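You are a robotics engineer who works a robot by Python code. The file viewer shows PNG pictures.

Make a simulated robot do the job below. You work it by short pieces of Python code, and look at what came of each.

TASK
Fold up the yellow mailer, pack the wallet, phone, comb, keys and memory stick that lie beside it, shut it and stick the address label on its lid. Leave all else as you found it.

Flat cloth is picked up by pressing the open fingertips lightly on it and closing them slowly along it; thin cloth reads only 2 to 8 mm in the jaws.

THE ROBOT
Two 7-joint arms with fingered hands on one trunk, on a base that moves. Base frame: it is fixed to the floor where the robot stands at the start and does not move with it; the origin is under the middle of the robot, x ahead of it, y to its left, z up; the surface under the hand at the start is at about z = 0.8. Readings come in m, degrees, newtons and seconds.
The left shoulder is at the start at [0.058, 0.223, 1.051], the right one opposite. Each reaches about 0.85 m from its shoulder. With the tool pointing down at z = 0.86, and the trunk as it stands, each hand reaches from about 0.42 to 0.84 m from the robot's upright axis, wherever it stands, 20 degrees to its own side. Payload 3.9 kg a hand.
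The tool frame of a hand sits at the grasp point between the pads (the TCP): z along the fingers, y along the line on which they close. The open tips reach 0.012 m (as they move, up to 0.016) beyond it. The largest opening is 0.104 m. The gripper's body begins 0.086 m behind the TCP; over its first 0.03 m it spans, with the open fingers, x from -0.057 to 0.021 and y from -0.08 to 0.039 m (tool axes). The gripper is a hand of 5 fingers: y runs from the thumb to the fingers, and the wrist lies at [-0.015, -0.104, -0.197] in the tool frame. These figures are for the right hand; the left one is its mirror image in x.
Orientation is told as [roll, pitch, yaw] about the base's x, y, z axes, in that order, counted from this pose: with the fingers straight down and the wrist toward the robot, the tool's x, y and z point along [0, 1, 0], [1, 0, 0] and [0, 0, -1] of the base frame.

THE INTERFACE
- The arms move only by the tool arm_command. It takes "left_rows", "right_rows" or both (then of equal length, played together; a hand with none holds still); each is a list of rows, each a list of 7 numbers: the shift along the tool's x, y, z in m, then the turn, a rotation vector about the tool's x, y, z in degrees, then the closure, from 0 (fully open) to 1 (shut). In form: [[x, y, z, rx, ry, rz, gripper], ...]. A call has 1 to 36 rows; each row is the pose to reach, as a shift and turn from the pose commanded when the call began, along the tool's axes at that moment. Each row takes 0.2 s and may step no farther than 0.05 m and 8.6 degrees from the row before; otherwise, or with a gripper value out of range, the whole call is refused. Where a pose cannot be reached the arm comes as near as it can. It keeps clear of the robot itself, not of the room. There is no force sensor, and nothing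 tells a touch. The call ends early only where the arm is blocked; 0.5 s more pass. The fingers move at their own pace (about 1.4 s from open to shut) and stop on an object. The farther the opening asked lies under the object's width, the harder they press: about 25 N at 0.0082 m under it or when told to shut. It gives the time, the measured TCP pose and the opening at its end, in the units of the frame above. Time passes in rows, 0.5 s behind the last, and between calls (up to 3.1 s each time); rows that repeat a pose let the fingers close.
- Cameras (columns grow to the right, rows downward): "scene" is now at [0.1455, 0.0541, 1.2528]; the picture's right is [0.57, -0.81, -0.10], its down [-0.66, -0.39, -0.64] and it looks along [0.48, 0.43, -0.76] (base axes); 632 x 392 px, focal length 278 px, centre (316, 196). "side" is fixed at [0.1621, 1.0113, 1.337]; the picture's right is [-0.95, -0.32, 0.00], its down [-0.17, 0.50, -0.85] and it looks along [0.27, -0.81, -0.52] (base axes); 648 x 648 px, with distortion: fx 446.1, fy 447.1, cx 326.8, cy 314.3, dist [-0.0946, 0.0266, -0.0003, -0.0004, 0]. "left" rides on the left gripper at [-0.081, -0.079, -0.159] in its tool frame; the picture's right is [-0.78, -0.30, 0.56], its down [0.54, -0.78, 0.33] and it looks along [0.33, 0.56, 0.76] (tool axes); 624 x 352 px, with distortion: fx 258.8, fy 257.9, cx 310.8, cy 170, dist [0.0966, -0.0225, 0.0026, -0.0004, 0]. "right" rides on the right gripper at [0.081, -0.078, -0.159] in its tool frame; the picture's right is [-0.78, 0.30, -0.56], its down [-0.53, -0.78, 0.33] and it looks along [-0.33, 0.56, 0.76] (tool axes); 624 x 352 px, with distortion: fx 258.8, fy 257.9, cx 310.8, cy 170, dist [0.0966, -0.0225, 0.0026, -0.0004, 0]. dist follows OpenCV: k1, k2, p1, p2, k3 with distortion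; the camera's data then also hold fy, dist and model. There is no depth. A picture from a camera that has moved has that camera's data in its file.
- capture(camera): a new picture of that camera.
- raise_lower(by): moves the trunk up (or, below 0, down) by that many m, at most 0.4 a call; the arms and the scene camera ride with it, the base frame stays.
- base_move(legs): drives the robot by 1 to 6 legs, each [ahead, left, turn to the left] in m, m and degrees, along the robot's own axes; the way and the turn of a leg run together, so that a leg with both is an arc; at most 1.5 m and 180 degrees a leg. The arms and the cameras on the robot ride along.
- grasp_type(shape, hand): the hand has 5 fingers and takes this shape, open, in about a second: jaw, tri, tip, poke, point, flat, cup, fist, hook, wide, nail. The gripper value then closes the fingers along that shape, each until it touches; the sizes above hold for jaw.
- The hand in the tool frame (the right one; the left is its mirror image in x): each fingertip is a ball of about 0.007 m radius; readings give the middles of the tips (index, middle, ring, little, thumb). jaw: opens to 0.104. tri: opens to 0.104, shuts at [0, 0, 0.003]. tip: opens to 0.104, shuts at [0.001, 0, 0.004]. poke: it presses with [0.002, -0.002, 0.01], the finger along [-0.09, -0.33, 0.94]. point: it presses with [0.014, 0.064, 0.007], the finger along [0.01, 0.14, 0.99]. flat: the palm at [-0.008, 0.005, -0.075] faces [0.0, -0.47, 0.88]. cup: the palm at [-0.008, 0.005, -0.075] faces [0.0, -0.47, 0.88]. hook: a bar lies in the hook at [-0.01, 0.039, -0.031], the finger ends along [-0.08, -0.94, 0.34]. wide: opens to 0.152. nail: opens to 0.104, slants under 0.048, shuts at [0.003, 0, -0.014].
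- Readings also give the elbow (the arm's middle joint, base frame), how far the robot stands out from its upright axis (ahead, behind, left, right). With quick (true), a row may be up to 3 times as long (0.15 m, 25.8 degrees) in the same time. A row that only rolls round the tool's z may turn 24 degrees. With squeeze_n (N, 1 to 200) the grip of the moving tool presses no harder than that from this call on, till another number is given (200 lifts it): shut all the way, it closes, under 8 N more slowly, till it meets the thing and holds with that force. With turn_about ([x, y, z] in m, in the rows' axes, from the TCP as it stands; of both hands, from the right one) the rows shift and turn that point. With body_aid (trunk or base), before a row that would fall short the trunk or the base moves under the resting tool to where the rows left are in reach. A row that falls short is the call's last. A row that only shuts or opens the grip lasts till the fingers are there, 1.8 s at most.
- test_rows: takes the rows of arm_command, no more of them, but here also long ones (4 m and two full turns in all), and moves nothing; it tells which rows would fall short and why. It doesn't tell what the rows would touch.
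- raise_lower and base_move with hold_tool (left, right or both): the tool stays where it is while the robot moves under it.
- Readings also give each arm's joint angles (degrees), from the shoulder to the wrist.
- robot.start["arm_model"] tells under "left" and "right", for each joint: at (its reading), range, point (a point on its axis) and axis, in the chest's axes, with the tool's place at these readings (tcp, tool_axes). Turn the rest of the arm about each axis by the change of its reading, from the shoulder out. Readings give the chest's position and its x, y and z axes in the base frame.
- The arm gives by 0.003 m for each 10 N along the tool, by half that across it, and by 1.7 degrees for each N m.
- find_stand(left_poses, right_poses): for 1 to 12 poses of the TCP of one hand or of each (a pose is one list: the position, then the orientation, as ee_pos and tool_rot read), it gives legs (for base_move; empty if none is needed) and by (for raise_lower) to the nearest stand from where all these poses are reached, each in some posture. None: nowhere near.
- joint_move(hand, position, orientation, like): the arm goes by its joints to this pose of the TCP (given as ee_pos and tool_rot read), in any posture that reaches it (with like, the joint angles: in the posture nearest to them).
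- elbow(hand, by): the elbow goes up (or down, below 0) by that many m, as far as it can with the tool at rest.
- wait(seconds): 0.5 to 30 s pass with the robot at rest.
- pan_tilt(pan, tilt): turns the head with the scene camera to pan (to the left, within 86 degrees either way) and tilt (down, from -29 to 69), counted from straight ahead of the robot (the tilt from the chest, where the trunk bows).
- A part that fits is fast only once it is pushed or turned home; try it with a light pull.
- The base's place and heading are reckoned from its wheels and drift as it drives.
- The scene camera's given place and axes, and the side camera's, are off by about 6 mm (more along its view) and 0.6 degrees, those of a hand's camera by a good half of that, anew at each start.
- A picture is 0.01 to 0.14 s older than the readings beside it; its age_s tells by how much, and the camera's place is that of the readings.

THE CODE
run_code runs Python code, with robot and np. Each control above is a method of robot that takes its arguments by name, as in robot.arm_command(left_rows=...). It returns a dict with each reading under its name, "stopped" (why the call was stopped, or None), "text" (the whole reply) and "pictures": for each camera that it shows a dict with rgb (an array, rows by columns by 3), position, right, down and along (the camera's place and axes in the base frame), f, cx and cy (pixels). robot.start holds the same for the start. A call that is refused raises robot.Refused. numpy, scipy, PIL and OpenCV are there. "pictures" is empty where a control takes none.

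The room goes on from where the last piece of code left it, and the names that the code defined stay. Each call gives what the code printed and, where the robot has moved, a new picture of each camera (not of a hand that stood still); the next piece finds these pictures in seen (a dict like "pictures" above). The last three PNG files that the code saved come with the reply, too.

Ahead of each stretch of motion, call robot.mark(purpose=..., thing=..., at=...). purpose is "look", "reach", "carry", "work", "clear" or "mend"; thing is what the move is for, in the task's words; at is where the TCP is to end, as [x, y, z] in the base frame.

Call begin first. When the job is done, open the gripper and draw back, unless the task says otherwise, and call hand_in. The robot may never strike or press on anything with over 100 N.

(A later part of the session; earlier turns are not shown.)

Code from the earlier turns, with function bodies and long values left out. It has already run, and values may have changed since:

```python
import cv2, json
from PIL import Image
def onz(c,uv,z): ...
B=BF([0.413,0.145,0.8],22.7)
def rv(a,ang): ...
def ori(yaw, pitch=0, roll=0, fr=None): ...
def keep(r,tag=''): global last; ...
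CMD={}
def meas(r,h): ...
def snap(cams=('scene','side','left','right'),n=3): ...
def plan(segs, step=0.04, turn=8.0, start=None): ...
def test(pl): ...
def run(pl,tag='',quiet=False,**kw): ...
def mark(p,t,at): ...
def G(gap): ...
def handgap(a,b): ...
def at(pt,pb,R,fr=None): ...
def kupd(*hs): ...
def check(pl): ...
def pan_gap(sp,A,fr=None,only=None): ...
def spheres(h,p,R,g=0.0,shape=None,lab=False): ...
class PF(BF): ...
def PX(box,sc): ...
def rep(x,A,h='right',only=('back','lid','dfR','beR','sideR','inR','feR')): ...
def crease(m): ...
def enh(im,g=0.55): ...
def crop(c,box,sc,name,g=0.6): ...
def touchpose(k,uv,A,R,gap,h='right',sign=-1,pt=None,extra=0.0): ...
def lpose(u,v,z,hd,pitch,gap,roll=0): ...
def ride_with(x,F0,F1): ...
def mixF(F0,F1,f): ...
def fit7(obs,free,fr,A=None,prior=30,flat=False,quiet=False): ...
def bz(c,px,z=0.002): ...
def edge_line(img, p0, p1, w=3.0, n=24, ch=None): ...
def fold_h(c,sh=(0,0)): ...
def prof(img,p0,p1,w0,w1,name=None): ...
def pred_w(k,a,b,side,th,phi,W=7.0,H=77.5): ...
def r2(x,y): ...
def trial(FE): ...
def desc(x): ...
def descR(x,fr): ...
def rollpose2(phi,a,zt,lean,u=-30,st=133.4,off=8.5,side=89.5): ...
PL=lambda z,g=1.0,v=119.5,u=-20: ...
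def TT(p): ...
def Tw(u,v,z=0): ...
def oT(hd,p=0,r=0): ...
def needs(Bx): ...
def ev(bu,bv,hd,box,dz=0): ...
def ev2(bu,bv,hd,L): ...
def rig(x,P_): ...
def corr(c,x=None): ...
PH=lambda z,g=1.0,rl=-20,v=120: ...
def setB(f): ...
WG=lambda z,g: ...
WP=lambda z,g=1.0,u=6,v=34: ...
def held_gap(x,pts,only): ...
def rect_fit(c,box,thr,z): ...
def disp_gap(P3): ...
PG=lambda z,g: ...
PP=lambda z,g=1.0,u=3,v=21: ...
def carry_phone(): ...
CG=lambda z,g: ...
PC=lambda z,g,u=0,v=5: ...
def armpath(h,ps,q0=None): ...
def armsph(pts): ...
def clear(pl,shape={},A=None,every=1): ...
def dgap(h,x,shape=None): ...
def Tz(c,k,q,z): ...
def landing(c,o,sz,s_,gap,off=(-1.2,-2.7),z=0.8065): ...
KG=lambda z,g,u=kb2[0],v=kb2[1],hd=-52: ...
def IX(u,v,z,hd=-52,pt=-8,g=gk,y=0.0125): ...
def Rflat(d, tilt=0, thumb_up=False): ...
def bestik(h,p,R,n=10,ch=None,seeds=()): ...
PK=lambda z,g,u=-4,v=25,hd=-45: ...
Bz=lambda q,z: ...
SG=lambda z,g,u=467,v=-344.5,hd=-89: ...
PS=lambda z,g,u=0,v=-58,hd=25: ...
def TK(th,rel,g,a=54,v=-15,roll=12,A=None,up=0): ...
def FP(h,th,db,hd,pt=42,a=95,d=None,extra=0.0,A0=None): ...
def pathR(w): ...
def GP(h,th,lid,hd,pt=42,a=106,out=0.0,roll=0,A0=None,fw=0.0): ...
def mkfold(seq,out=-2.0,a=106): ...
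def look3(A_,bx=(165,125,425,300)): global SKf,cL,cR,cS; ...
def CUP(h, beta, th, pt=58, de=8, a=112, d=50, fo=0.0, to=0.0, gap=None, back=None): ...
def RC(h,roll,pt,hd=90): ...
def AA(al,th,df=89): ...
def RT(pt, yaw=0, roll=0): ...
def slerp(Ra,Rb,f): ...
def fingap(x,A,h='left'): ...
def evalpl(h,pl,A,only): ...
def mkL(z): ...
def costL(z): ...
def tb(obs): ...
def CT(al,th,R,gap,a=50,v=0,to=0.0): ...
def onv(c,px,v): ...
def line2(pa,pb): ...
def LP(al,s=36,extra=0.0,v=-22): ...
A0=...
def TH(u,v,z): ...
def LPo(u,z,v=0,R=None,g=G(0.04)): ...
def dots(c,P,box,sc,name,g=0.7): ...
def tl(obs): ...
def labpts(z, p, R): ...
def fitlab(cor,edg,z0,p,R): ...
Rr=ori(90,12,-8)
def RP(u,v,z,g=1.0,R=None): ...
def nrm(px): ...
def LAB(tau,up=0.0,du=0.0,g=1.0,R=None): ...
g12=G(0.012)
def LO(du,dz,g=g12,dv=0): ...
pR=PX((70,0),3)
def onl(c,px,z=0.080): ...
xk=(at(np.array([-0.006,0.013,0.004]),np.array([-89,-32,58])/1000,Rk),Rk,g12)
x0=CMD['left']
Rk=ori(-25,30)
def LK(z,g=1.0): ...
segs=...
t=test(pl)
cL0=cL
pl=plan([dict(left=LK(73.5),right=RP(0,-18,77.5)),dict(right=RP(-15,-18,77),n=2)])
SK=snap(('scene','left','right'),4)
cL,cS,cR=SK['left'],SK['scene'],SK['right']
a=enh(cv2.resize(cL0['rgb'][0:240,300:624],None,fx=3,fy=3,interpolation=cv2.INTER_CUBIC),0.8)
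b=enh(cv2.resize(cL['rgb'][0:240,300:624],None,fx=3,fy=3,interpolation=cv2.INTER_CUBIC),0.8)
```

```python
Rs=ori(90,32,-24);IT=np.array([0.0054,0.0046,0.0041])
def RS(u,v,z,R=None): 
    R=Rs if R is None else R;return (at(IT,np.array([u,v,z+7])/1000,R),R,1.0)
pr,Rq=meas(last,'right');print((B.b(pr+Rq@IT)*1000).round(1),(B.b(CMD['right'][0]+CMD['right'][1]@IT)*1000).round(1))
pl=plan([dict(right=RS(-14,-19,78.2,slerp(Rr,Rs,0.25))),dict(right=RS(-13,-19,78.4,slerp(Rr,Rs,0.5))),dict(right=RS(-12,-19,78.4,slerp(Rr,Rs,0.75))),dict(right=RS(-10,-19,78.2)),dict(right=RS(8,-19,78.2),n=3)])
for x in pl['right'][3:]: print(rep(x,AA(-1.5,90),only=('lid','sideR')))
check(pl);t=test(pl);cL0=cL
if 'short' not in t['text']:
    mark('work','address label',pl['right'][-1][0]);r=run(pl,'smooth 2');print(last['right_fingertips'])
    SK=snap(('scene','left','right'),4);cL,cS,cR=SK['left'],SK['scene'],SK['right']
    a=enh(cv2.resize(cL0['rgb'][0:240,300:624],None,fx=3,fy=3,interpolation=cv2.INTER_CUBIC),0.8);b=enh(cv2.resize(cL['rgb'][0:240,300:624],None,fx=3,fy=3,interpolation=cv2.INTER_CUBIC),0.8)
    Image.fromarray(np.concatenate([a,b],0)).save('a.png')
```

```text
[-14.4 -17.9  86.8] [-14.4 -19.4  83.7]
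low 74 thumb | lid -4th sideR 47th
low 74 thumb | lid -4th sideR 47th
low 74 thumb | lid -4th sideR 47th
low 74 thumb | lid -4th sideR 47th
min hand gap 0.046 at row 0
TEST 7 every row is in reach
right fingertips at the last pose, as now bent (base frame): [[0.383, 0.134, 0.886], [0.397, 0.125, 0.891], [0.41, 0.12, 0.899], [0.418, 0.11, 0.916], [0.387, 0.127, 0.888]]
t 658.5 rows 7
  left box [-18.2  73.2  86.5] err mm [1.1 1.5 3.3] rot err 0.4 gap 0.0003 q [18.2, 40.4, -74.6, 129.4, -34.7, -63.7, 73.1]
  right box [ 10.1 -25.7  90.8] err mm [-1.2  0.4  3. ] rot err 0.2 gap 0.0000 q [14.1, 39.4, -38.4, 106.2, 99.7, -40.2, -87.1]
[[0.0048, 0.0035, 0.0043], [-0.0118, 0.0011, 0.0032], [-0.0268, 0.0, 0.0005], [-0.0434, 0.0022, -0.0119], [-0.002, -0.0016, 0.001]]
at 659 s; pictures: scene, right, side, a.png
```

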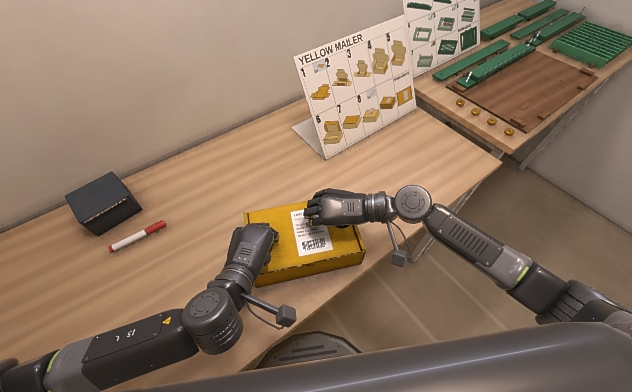

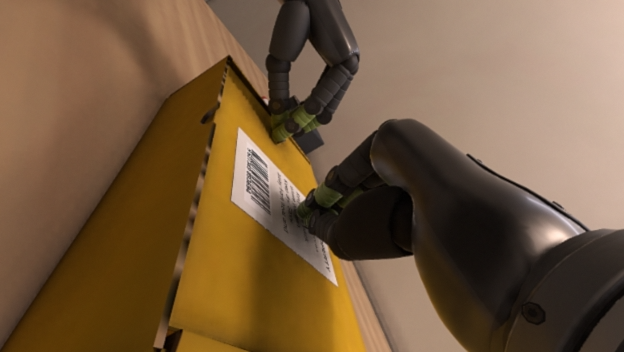

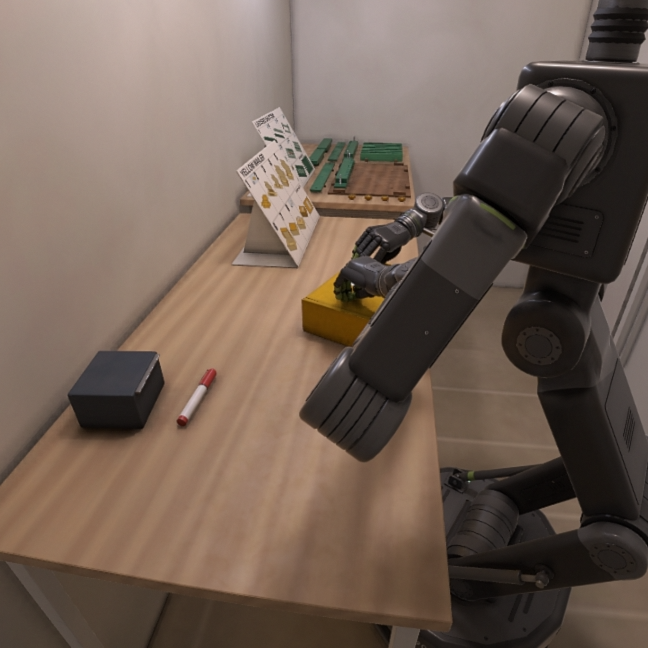

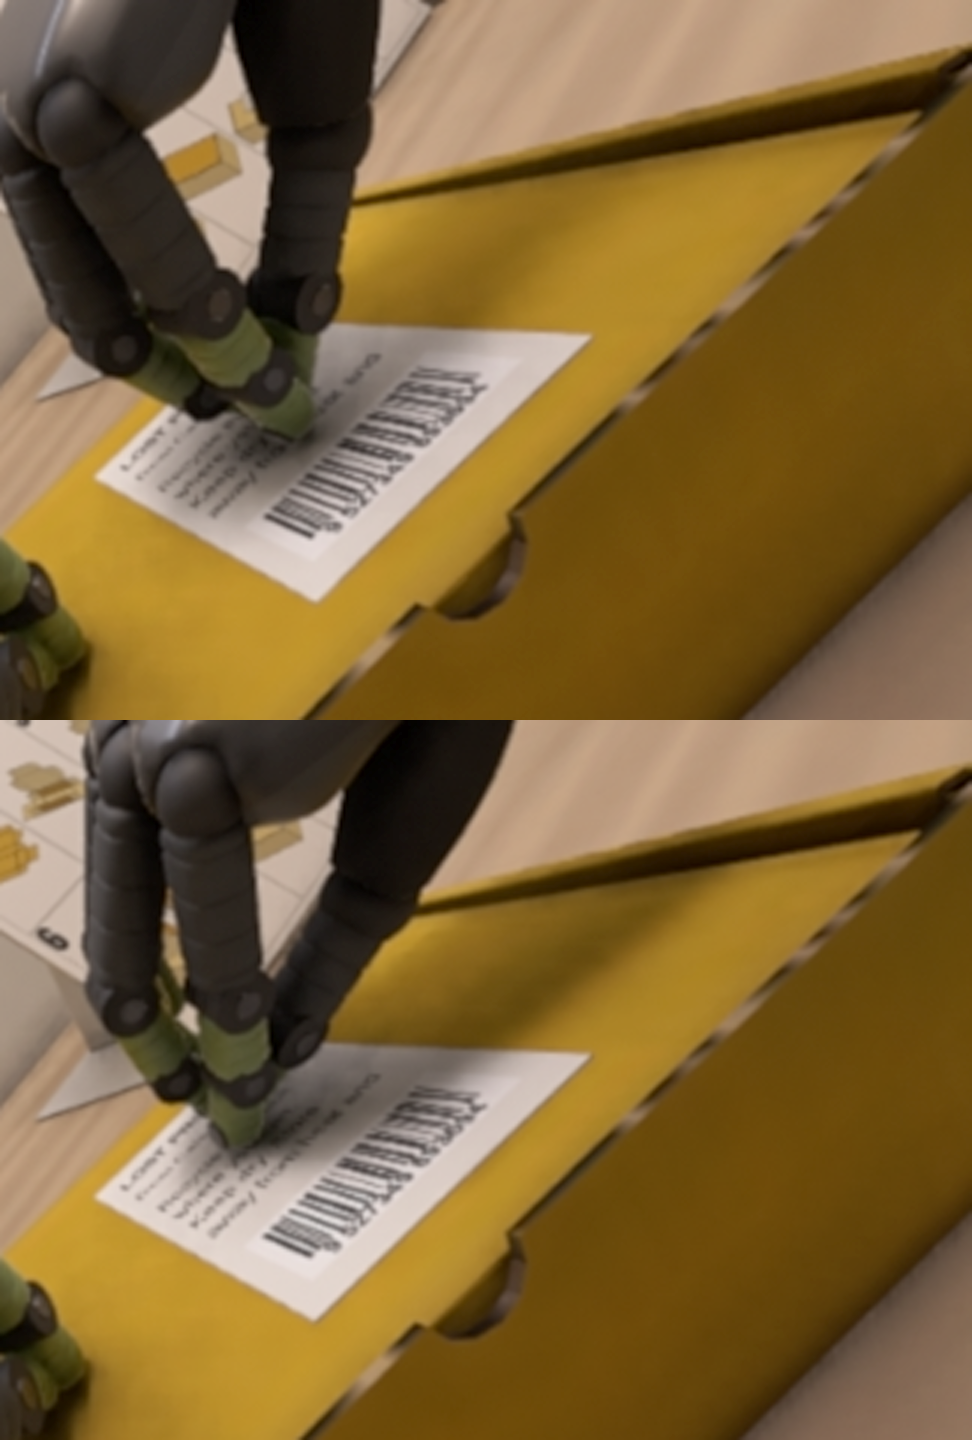

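```python
def RZ(u,v,d=2.3): return RS(u,v,81+0.028*u-d)
segs=[dict(right=RZ(-4,3),step=0.03),dict(right=RZ(-46,5),step=0.03),dict(right=RZ(-46,-40),step=0.03),dict(right=RZ(42,-42),step=0.03),dict(right=RZ(42,4),step=0.03),dict(right=RZ(0,-18),step=0.03),
 dict(right=RZ(0,-18,4.5),left=LK(78)),dict(right=RZ(0,-18,6.5),left=LK(90,G(0.006))),dict(right=RZ(0,-18,6.5),left=LK(106,G(0.02)))]
pl=plan(segs);check(pl);t=test(pl);print(min(pan_gap(spheres('right',*x),A0,only=['sideR','front'])['front'][0] for x in pl['right']))
if 'short' not in t['text']:
    mark('work','address label',pl['right'][-1][0]);r=run(pl,'smooth 3')
    SK=snap(('scene','left','right','side'),4);cL,cS,cD,cR=SK['left'],SK['scene'],SK['side'],SK['right']
    crop(cS,(235,175,380,300),7,'a.png',g=0.9)
```

```text
min hand gap 0.034 at row 0
TEST 15 every row is in reach
left fingertips at the last pose, as now bent (base frame): [[0.377, 0.22, 0.916], [0.386, 0.237, 0.916], [0.396, 0.249, 0.919], [0.401, 0.264, 0.931], [0.378, 0.229, 0.918]]
right fingertips at the last pose, as now bent (base frame): [[0.376, 0.136, 0.881], [0.39, 0.127, 0.887], [0.402, 0.119, 0.894], [0.409, 0.11, 0.91], [0.38, 0.129, 0.884]]
20
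t 662.6 rows 15
  left box [-20.   71.4 116.9] err mm [-0.7 -0.3  1.2] rot err 0.3 gap 0.0177 q [20.7, 40.4, -73.9, 134.5, -30.0, -68.2, 69.4]
  right box [  3.1 -23.4  88.7] err mm [-0.2  1.7  4.6] rot err 0.3 gap 0.0000 q [13.5, 40.3, -39.1, 107.3, 100.3, -39.0, -87.4]
at 663 s; pictures: scene, right, left, side, a.png
```

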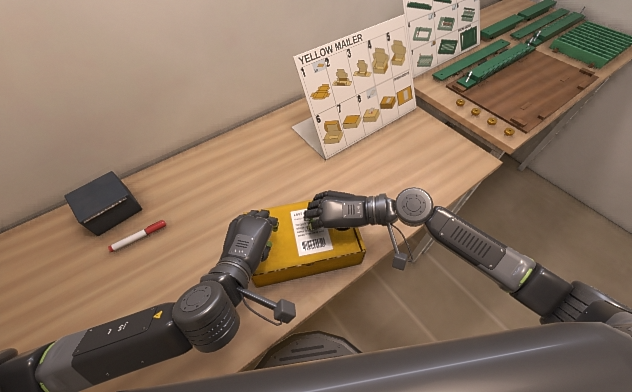

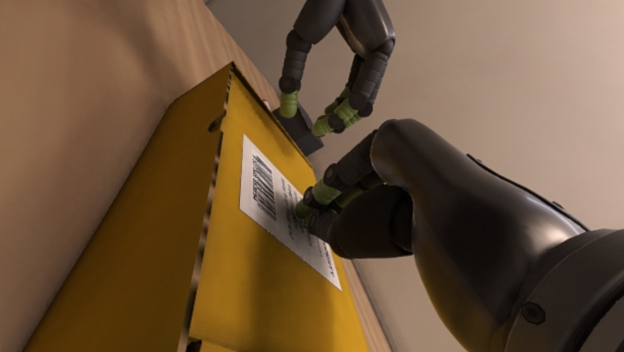

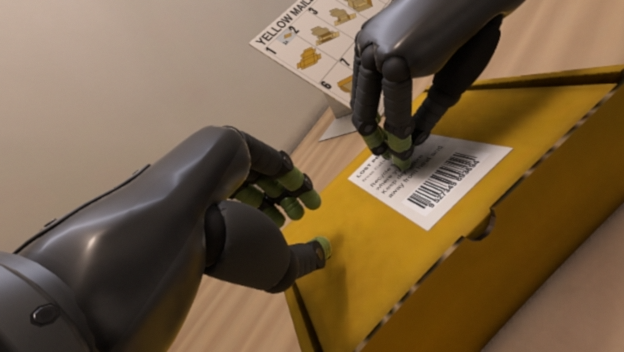

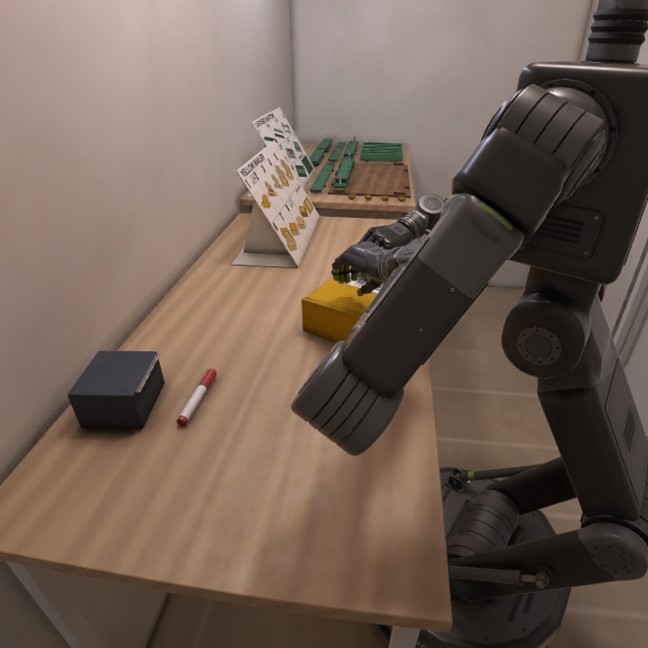

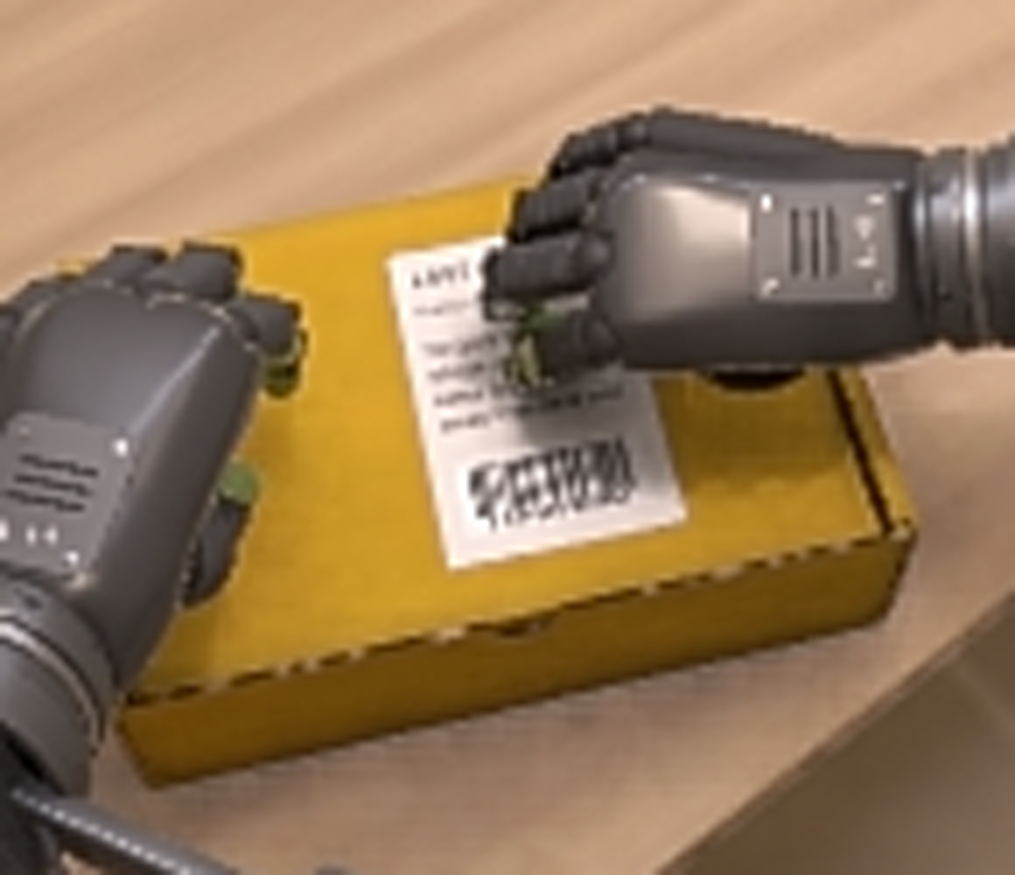

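```python
xl=CMD['left'];xr=CMD['right'];RL_=ori(-35,52);RR_=ori(78,44,-16)
segs=[dict(right=(xr[0]+np.array([0,0,0.016]),xr[1],1.0),left=(B.w(np.array([-8,84,128])/1000),slerp(xl[1],RL_,0.25),G(0.028))),
 dict(right=(B.w(np.array([6,-42,130])/1000),slerp(xr[1],RR_,0.2),G(0.014)),left=(B.w(np.array([8,108,142])/1000),slerp(xl[1],RL_,0.5),G(0.04))),
 dict(right=(B.w(np.array([10,-120,175])/1000),slerp(xr[1],RR_,0.6),G(0.058)),left=(B.w(np.array([35,180,170])/1000),slerp(xl[1],RL_,0.9),G(0.075)),n=3),
 dict(right=(B.w(np.array([10,-215,195])/1000),RR_,0.0),left=(B.w(np.array([45,250,180])/1000),RL_,0.0),n=4)]
pl=plan(segs);clear(pl,A=A0);check(pl);t=test(pl)
if 'short' not in t['text']:
    mark('clear','mailer',pl['right'][-1][0]);r=run(pl,'draw back')
    SK=snap(('scene','left','right','side'),6);cL,cS,cD,cR=SK['left'],SK['scene'],SK['side'],SK['right']
    crop(cS,(235,175,380,300),7,'a.png',g=0.9);crop(cD,(290,235,440,360),7,'b.png',g=0.8)
```

```text
right
  0 [392.  56. 100.] hand lid 6 arm sideR 107 disp 460 tab 86 e0.0000 m35 [ 15.  41. -40. 109.  99. -39. -84.]
  1 [388.  39. 130.] hand lid 32 arm sideR 137 disp 473 tab 111 e0.0000 m32 [ 15.  44. -36. 112. 103. -39. -82.]
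  2 [379.  14. 145.] hand lid 42 arm sideR 162 disp 494 tab 122 e0.0000 m32 [ 13.  47. -32. 112. 109. -41. -84.]
  3 [370. -10. 160.] hand sideR 52 arm sideR 188 disp 516 tab 132 e0.0000 m33 [ 11.  50. -27. 111. 115. -43. -86.]
  4 [361. -34. 175.] hand sideR 65 arm sideR 215 disp 539 tab 142 e0.0000 m33 [  9.  52. -23. 111. 121. -45. -88.]
  5 [352. -56. 180.] hand sideR 78 arm sideR 234 disp 559 tab 142 e0.0000 m35 [  7.  53. -19. 109. 125. -48. -90.]
  6 [342. -78. 185.] hand sideR 97 arm sideR 254 disp 579 tab 143 e0.0000 m35 [  5.  55. -15. 107. 129. -51. -92.]
  7 [ 333. -100.  190.] hand sideR 118 arm sideR 275 disp 599 tab 143 e0.0000 m31 [  4.  56. -12. 104. 133. -54. -94.]
  8 [ 324. -122.  195.] hand sideR 141 arm sideR 296 disp 620 tab 143 e0.0000 m28 [  2.  57.  -9. 101. 136. -57. -95.]
left
  0 [425. 160. 128.] hand lid 26 arm sideL 145 disp 345 tab 105 e0.0000 m10 [ 20.  46. -73. 134. -35. -59.  75.]
  1 [449. 176. 142.] hand lid 34 arm sideL 150 disp 322 tab 114 e0.0000 m10 [ 19.  53. -70. 134. -42. -50.  84.]
  2 [466. 194. 151.] hand sideL 42 arm sideL 163 disp 304 tab 118 e0.0000 m11 [ 17.  59. -67. 133. -48. -44.  92.]
  3 [484. 213. 161.] hand sideL 59 arm sideL 179 disp 287 tab 122 e0.0000 m12 [ 15.  64. -63. 132. -57. -38. 103.]
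  4 [502. 232. 170.] hand sideL 81 arm sideL 198 disp 272 tab 125 e0.0000 m14 [ 12.  69. -59. 130. -68. -35. 116.]
  5 [511. 247. 172.] hand sideL 96 arm sideL 212 disp 262 tab 125 e0.0000 m15 [ 10.  72. -58. 129. -73. -34. 124.]
  6 [520. 262. 175.] hand sideL 112 arm sideL 227 disp 252 tab 124 e0.0000 m16 [  9.  75. -57. 128. -79. -34. 132.]
  7 [529. 277. 178.] hand sideL 129 arm sideL 242 disp 243 tab 124 e0.0000 m18 [  9.  78. -56. 126. -85. -35. 140.]
  8 [538. 292. 180.] hand sideL 146 arm sideL 258 disp 234 tab 123 e0.0000 m19 [  8.  81. -56. 125. -90. -36. 147.]
min hand gap 0.068 at row 0
TEST 9 every row is in reach
left fingertips at the last pose, as now bent (base frame): [[0.481, 0.376, 0.992], [0.493, 0.388, 0.992], [0.503, 0.402, 0.995], [0.509, 0.418, 1.004], [0.47, 0.397, 0.965]]
right fingertips at the last pose, as now bent (base frame): [[0.343, -0.05, 0.993], [0.359, -0.06, 0.996], [0.368, -0.072, 1.001], [0.374, -0.086, 1.014], [0.348, -0.058, 0.996]]
t 665.6 rows 9
  left box [ 45.7 247.9 177.7] err mm [ 0.7 -2.1 -2.3] rot err 0.3 gap 0.0980 q [8.2, 80.2, -56.3, 125.1, -89.8, -36.7, 146.0]
  right box [  11.3 -215.2  195.9] err mm [ 1.3 -0.2  0.9] rot err 0.5 gap 0.1008 q [2.1, 56.3, -8.1, 101.1, 135.7, -57.7, -95.3]
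at 679 s; pictures: scene, right, left, side, a.png, b.png
```

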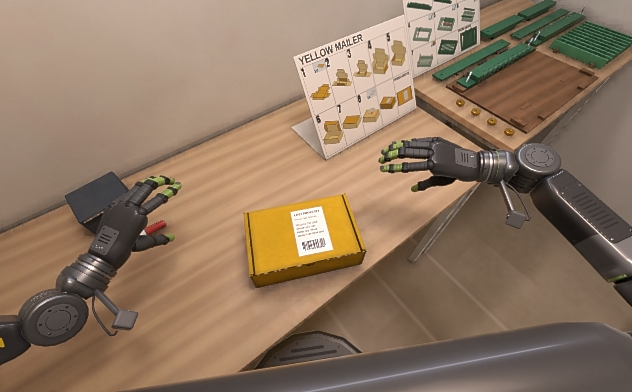

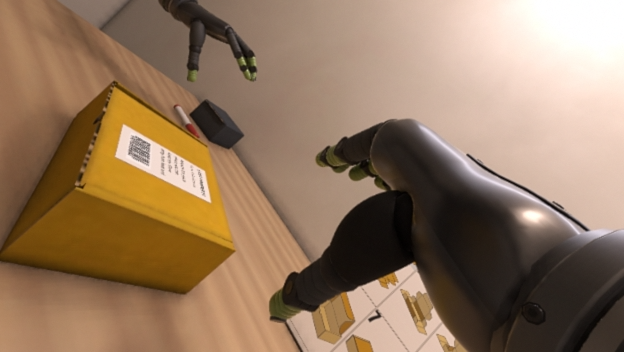

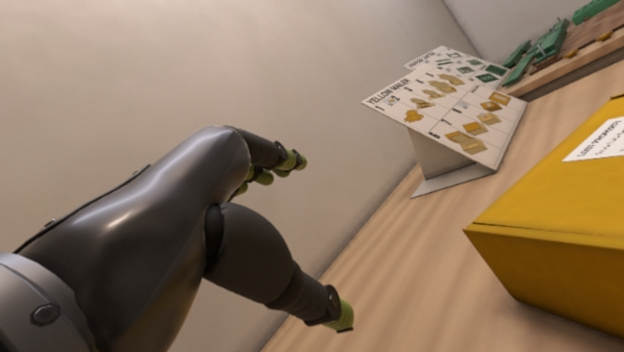

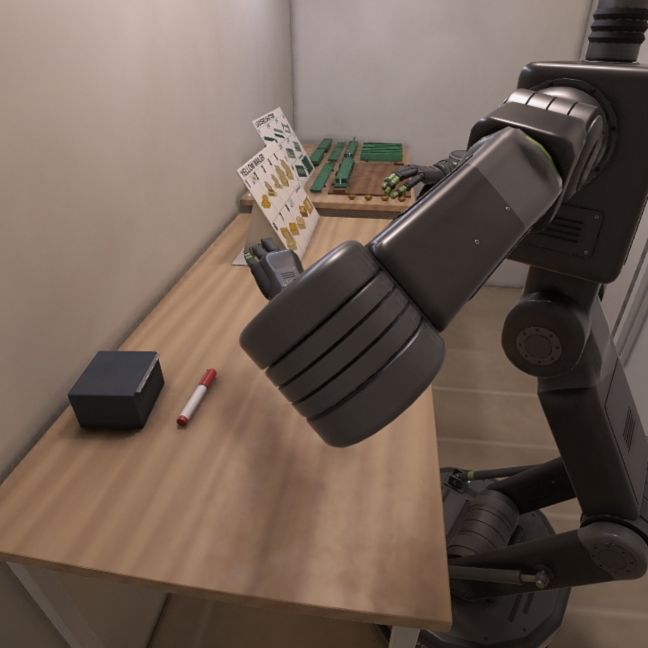

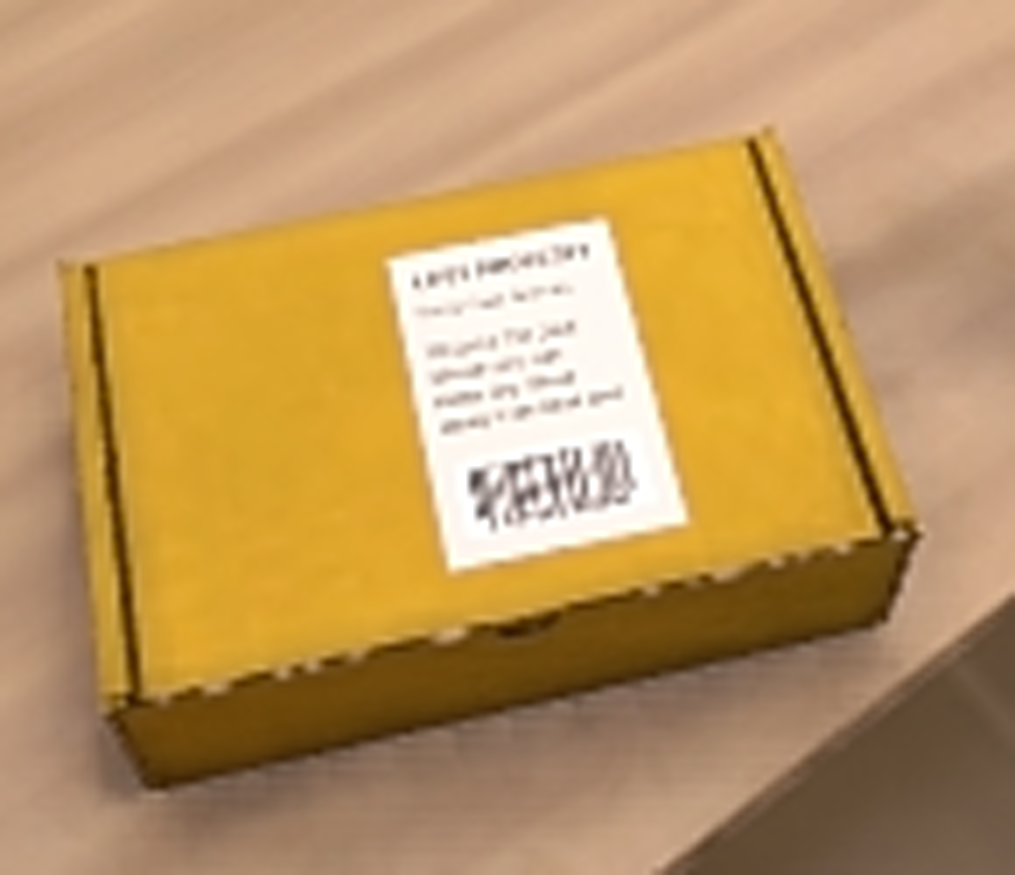

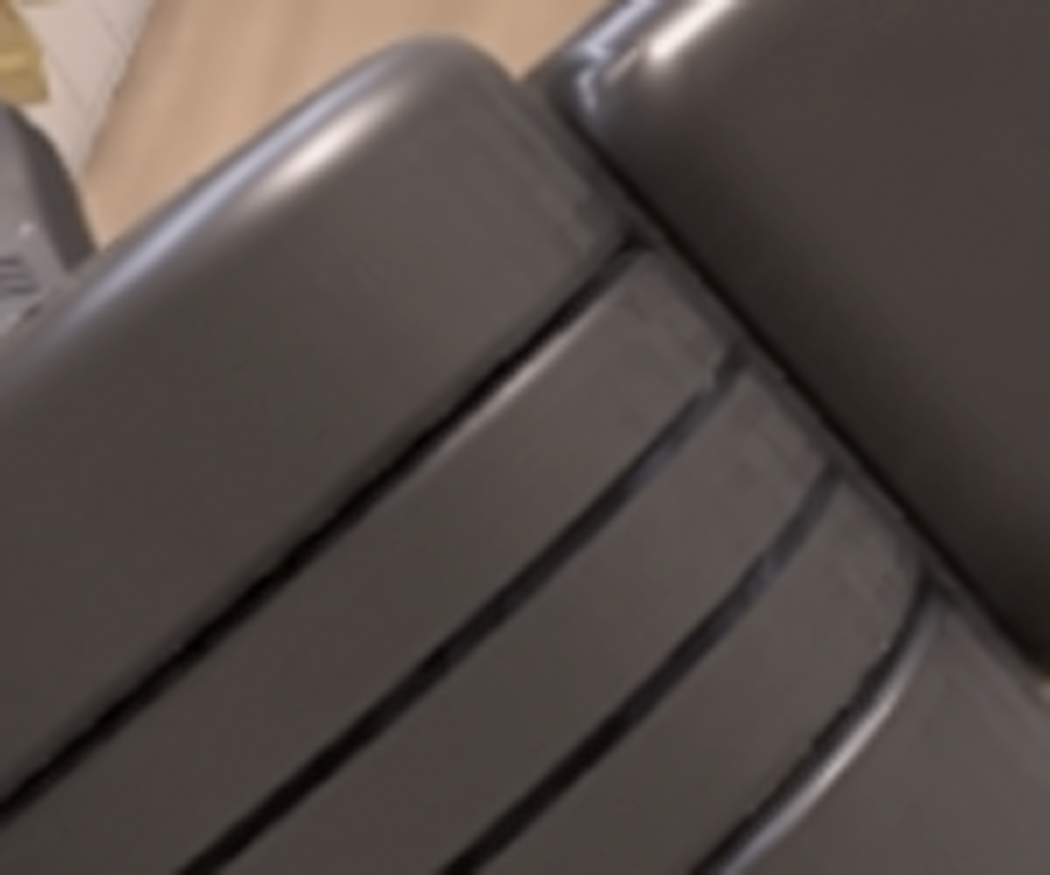

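```python
s0=robot.start['pictures']['side']['rgb'];s1=cD['rgb']
im=np.concatenate([s0[90:640,0:460],s1[90:640,0:460]],1);Image.fromarray(cv2.resize(im,None,fx=1.5,fy=1.5,interpolation=cv2.INTER_CUBIC)).save('a.png')
crop(cR,(0,60,260,310),4,'b.png',g=0.8)
```

```text
at 679 s; pictures: a.png, b.png
```

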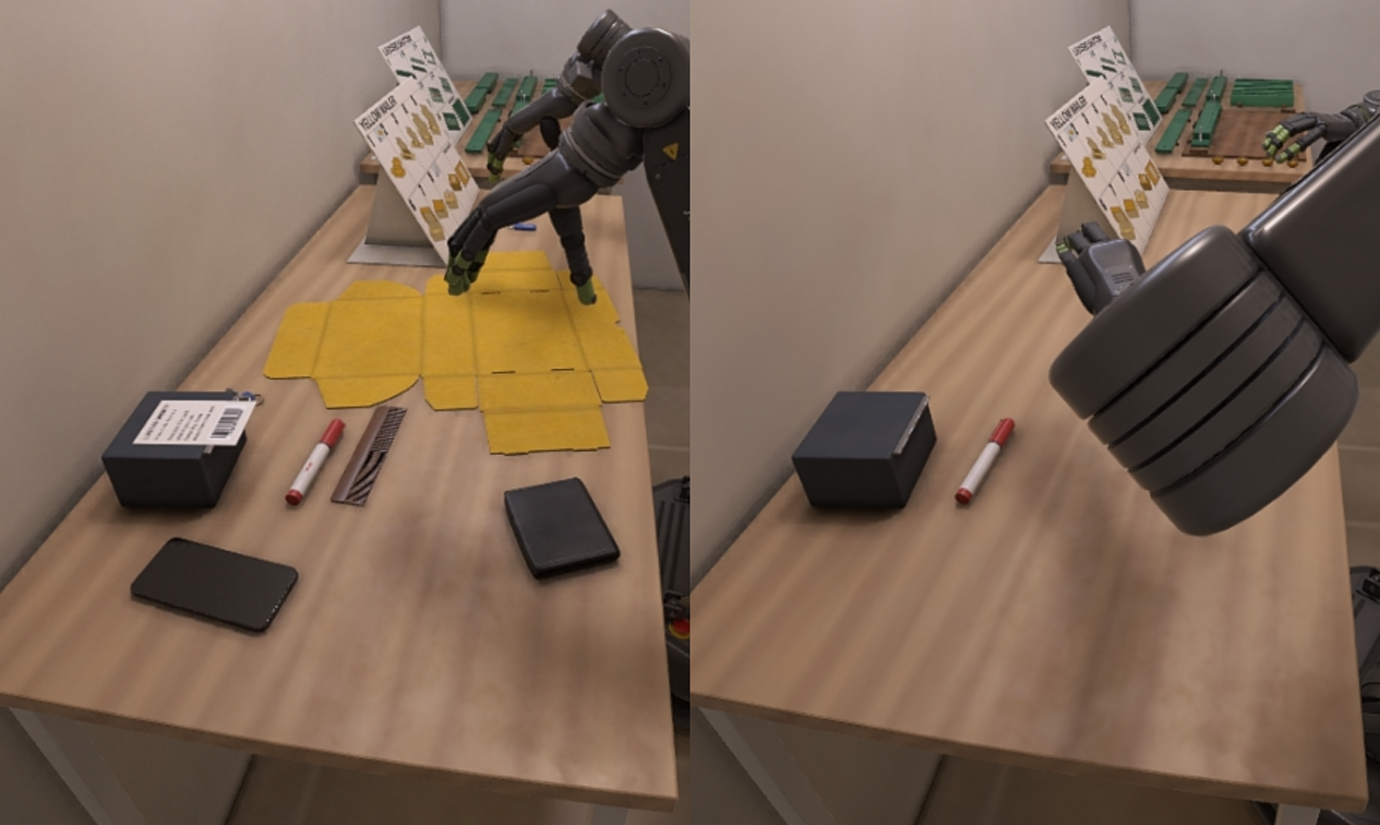

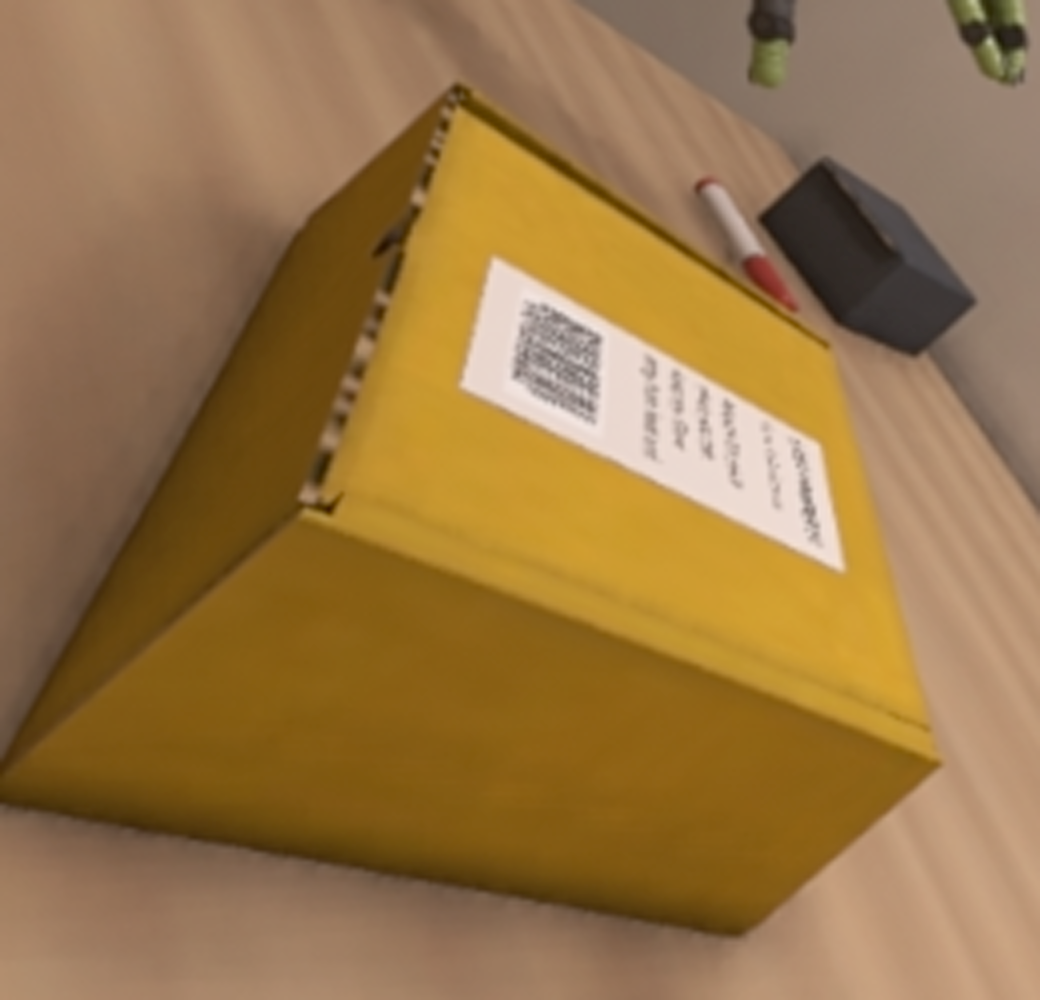

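```python
S0=robot.start['pictures']
def z(im,b,s): return enh(cv2.resize(im[b[1]:b[3],b[0]:b[2]],None,fx=s,fy=s,interpolation=cv2.INTER_CUBIC),0.9)
Image.fromarray(np.concatenate([z(S0['side']['rgb'],(170,360,240,435),9),z(cD['rgb'],(170,360,240,435),9)],1)).save('a.png')
Image.fromarray(cv2.resize(S0['scene']['rgb'],None,fx=2,fy=2,interpolation=cv2.INTER_CUBIC)).save('b.png')
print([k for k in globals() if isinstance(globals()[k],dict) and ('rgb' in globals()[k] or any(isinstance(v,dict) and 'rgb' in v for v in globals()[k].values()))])
```

```text
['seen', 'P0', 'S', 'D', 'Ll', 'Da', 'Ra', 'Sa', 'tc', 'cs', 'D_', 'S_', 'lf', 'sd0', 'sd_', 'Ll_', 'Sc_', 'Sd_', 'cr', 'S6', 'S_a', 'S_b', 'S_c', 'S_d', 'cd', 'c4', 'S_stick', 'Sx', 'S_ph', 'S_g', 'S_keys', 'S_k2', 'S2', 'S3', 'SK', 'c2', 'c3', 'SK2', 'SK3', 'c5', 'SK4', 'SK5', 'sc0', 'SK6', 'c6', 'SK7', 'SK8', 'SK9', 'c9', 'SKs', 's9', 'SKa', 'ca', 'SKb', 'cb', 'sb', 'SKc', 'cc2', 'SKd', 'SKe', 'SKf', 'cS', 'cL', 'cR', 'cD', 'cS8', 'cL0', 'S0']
at 679 s; pictures: a.png, b.png
```

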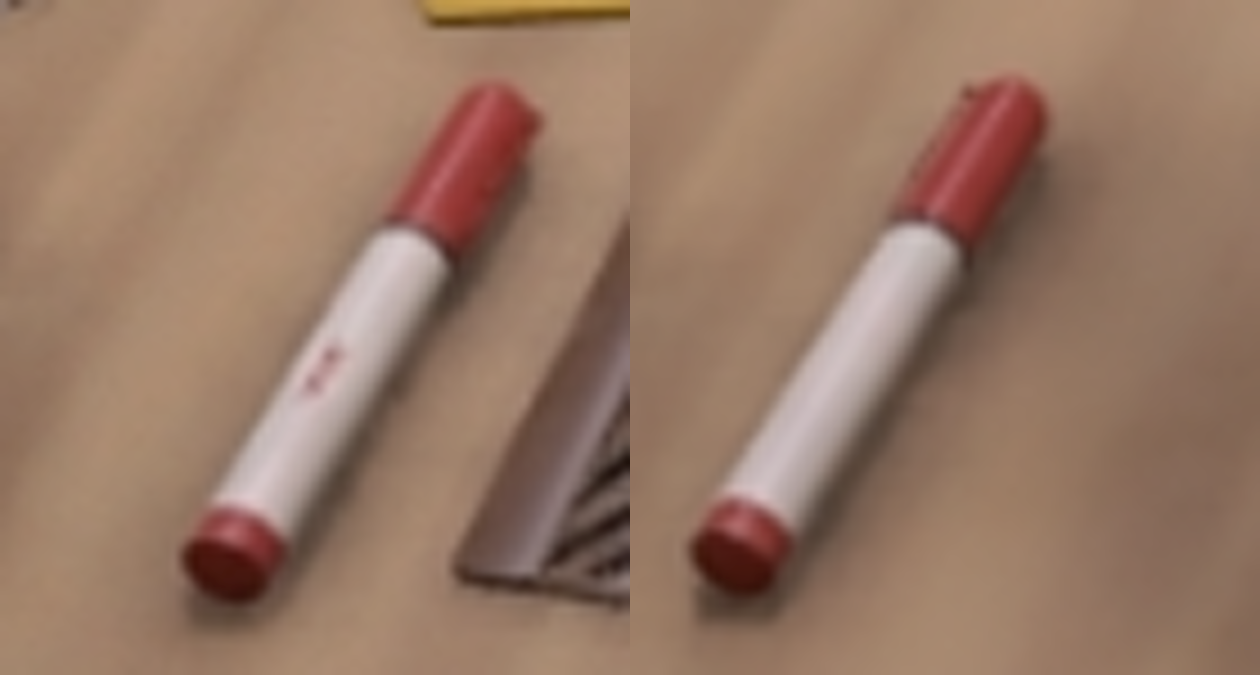

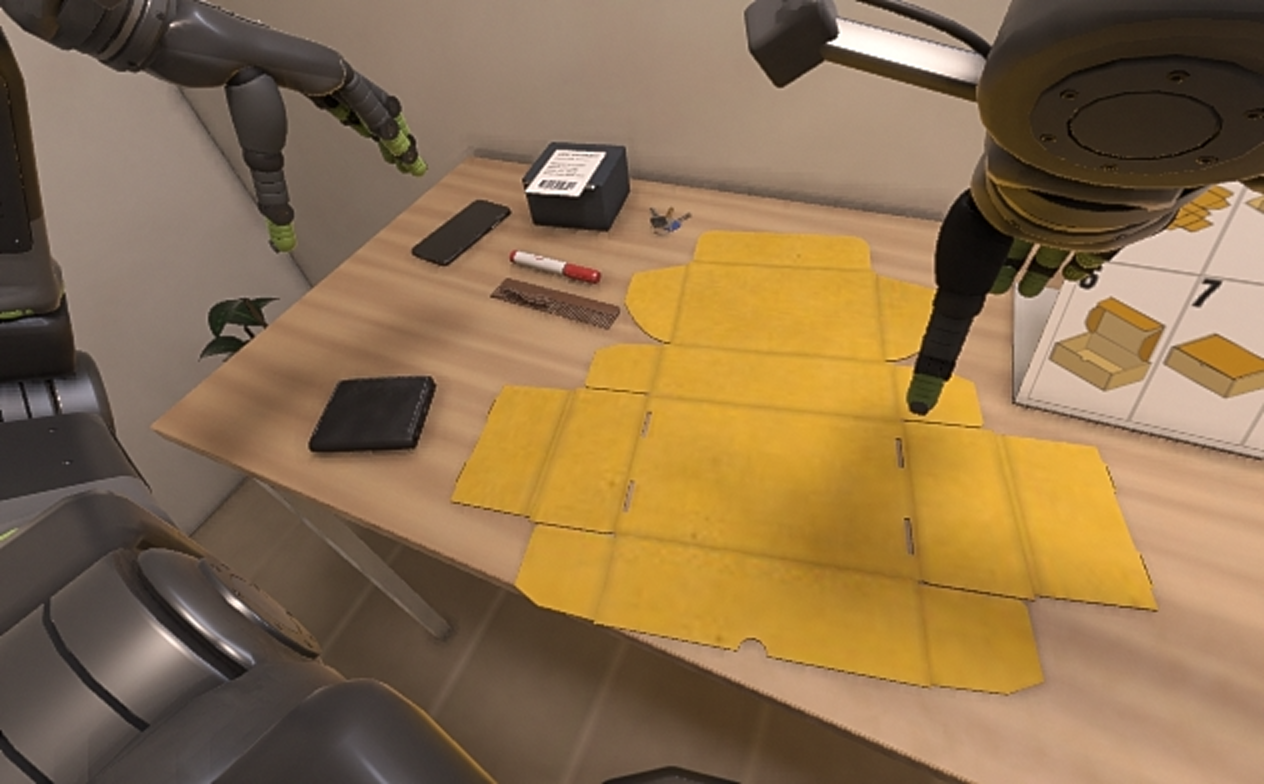

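```python
pa=PX((170,360),9)
s0c=dict(cD,rgb=S0['side']['rgb'])
def onT(px,z=0.009): return np.array(onz(corr(cD),px,0.8005+z)).ravel()
m0=[onT(pa(235,558)),onT(pa(500,103))];m1=[onT(pa(112,551)),onT(pa(383,97))]
print(TT(m0),TT(m1))
d=m1[0]-m1[1];yw=np.degrees(np.arctan2(-d[0],d[1]));Mf=PF(np.r_[((m1[0]+m1[1])/2)[:2],0.8005],rv([0,0,1],yw));print((Mf.b(np.array(m0))*1000).round(1))
Rmk=ori(0,-2,0,Mf);gm=0.070
FT=np.array([0.0025,0.007+gm/2,0.0035])
def MK(u,z,v=0): return (Mf.w(np.array([u,v,z])/1000)-Rmk@FT,Rmk,G(gm))
kupd('left');x0=CMD['left']
xa=MK(20,40)
pl=plan([dict(left=((x0[0]+xa[0])/2+np.array([0,0,0.012]),slerp(x0[1],Rmk,0.6),G(0.08))),dict(left=(xa[0]+np.array([0,0,0.02])+Mf.R@np.array([-0.005,-0.008,0]),slerp(x0[1],Rmk,0.97),G(gm))),dict(left=xa)])
al=dict(left=pl['left']+[MK(19,11),MK(-12,24)])
clear(al,A=A0);t=test(al)
```

```text
[[642.5 471.    9. ]
 [638.  337.5   9. ]] [[665.6 473.1   9. ]
 [663.  339.4   9. ]]
[[-23.   64.4   9. ]
 [-25.  -69.2   9. ]]
left
  0 [547. 301. 170.] hand sideL 152 arm sideL 258 disp 213 tab 118 e0.0000 m17 [  8.  81. -55. 127. -75. -36. 137.]
  1 [556. 310. 161.] hand sideL 159 arm sideL 258 disp 192 tab 114 e0.0000 m15 [  9.  81. -55. 129. -59. -36. 126.]
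  2 [564. 320. 152.] hand sideL 167 arm sideL 258 disp 172 tab 110 e0.0000 m14 [ 11.  81. -55. 130. -44. -38. 117.]
  3 [573. 329. 142.] hand sideL 174 arm sideL 258 disp 153 tab 106 e0.0000 m14 [ 14.  81. -56. 130. -29. -41. 108.]
  4 [582. 338. 133.] hand sideL 181 arm sideL 257 disp 135 tab 102 e0.0000 m14 [ 18.  79. -56. 130. -15. -45. 100.]
  5 [590. 348. 124.] hand sideL 189 arm sideL 257 disp 119 tab 98 e0.0000 m15 [ 21.  78. -56. 129.  -3. -50.  94.]
  6 [602. 360. 109.] hand sideL 200 arm sideL 258 disp 99 tab 88 e0.0000 m18 [ 24.  76. -56. 126.   6. -54.  90.]
  7 [614. 372.  94.] hand sideL 202 arm sideL 258 disp 81 tab 77 e0.0000 m21 [ 26.  74. -56. 123.  14. -57.  86.]
  8 [626. 384.  80.] hand sideL 200 arm sideL 258 disp 66 tab 66 e0.0000 m26 [ 29.  71. -56. 118.  21. -61.  83.]
  9 [637. 396.  65.] hand sideL 198 arm sideL 259 disp 52 tab 53 e0.0000 m31 [ 31.  68. -56. 113.  27. -65.  80.]
  10 [642. 404.  45.] hand sideL 190 arm sideL 253 disp 42 tab 32 e0.0000 m35 [ 31.  67. -57. 109.  27. -64.  80.]
  11 [641. 404.  16.] hand sideL 171 arm sideL 238 disp 42 tab 3 e0.0000 m39 [ 29.  65. -58. 105.  24. -62.  81.]
  12 [610. 405.  29.] hand sideL 170 arm sideL 235 disp 73 tab 16 e0.0000 m31 [ 27.  68. -58. 113.  22. -65.  85.]
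TEST 13 every row is in reach
left fingertips at the last pose, as now bent (base frame): [[0.58, 0.52, 0.825], [0.58, 0.537, 0.825], [0.578, 0.554, 0.829], [0.57, 0.568, 0.846], [0.466, 0.505, 0.831]]
at 681 s; pictures: scene, side
```

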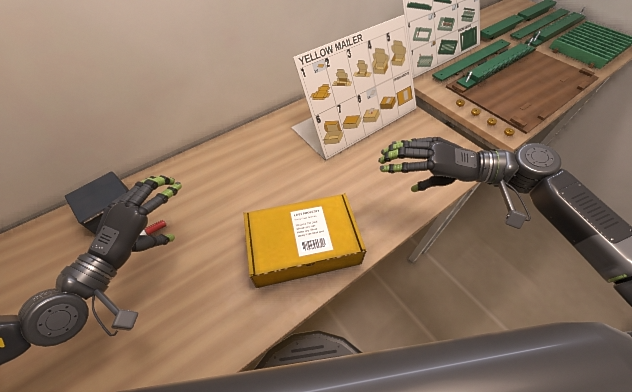

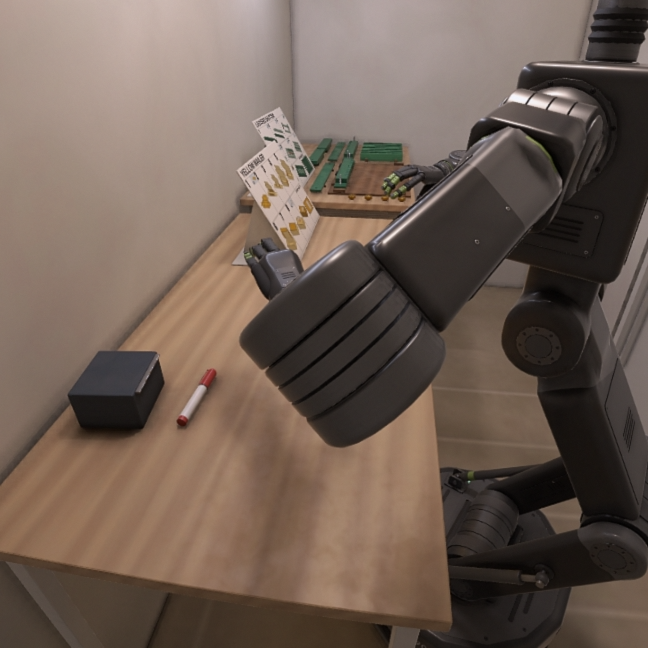

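```python
mark('mend','red marker',xa[0]);r=run(pl,'to marker')
SK=snap(('scene','left','side'),5);cL,cS,cD=SK['left'],SK['scene'],SK['side']
p,R=meas(last,'left');ft=np.array(last['left_fingertips'])@R.T+p;print((Mf.b(ft)*1000).round(1))
P=list(m1)+list(m0)+list(ft)
dots(cL,P,(200,80,560,352),3,'a.png',g=0.9);dots(cD,P,(130,320,280,440),7,'b.png',g=0.9)
```

```text
t 684.7 rows 11
  left box [ 96.4 392.2  46.3] err mm [-0.1 -1.8  1.3] rot err 0.3 gap 0.0709 q [32.1, 67.4, -58.5, 109.4, 27.4, -64.7, 80.1]
  right box [  11.7 -214.9  196. ] err mm [1.7 0.1 1. ] rot err 0.5 gap 0.1008 q [2.1, 56.3, -8.1, 101.2, 135.7, -57.7, -95.2]
[[ 19.2 -10.5  40.6]
 [ 18.5   7.1  41. ]
 [ 19.9  23.7  44.7]
 [ 22.6  38.6  57.5]
 [-65.5  -5.5  45.3]]
at 685 s; pictures: scene, left, side, a.png, b.png
```

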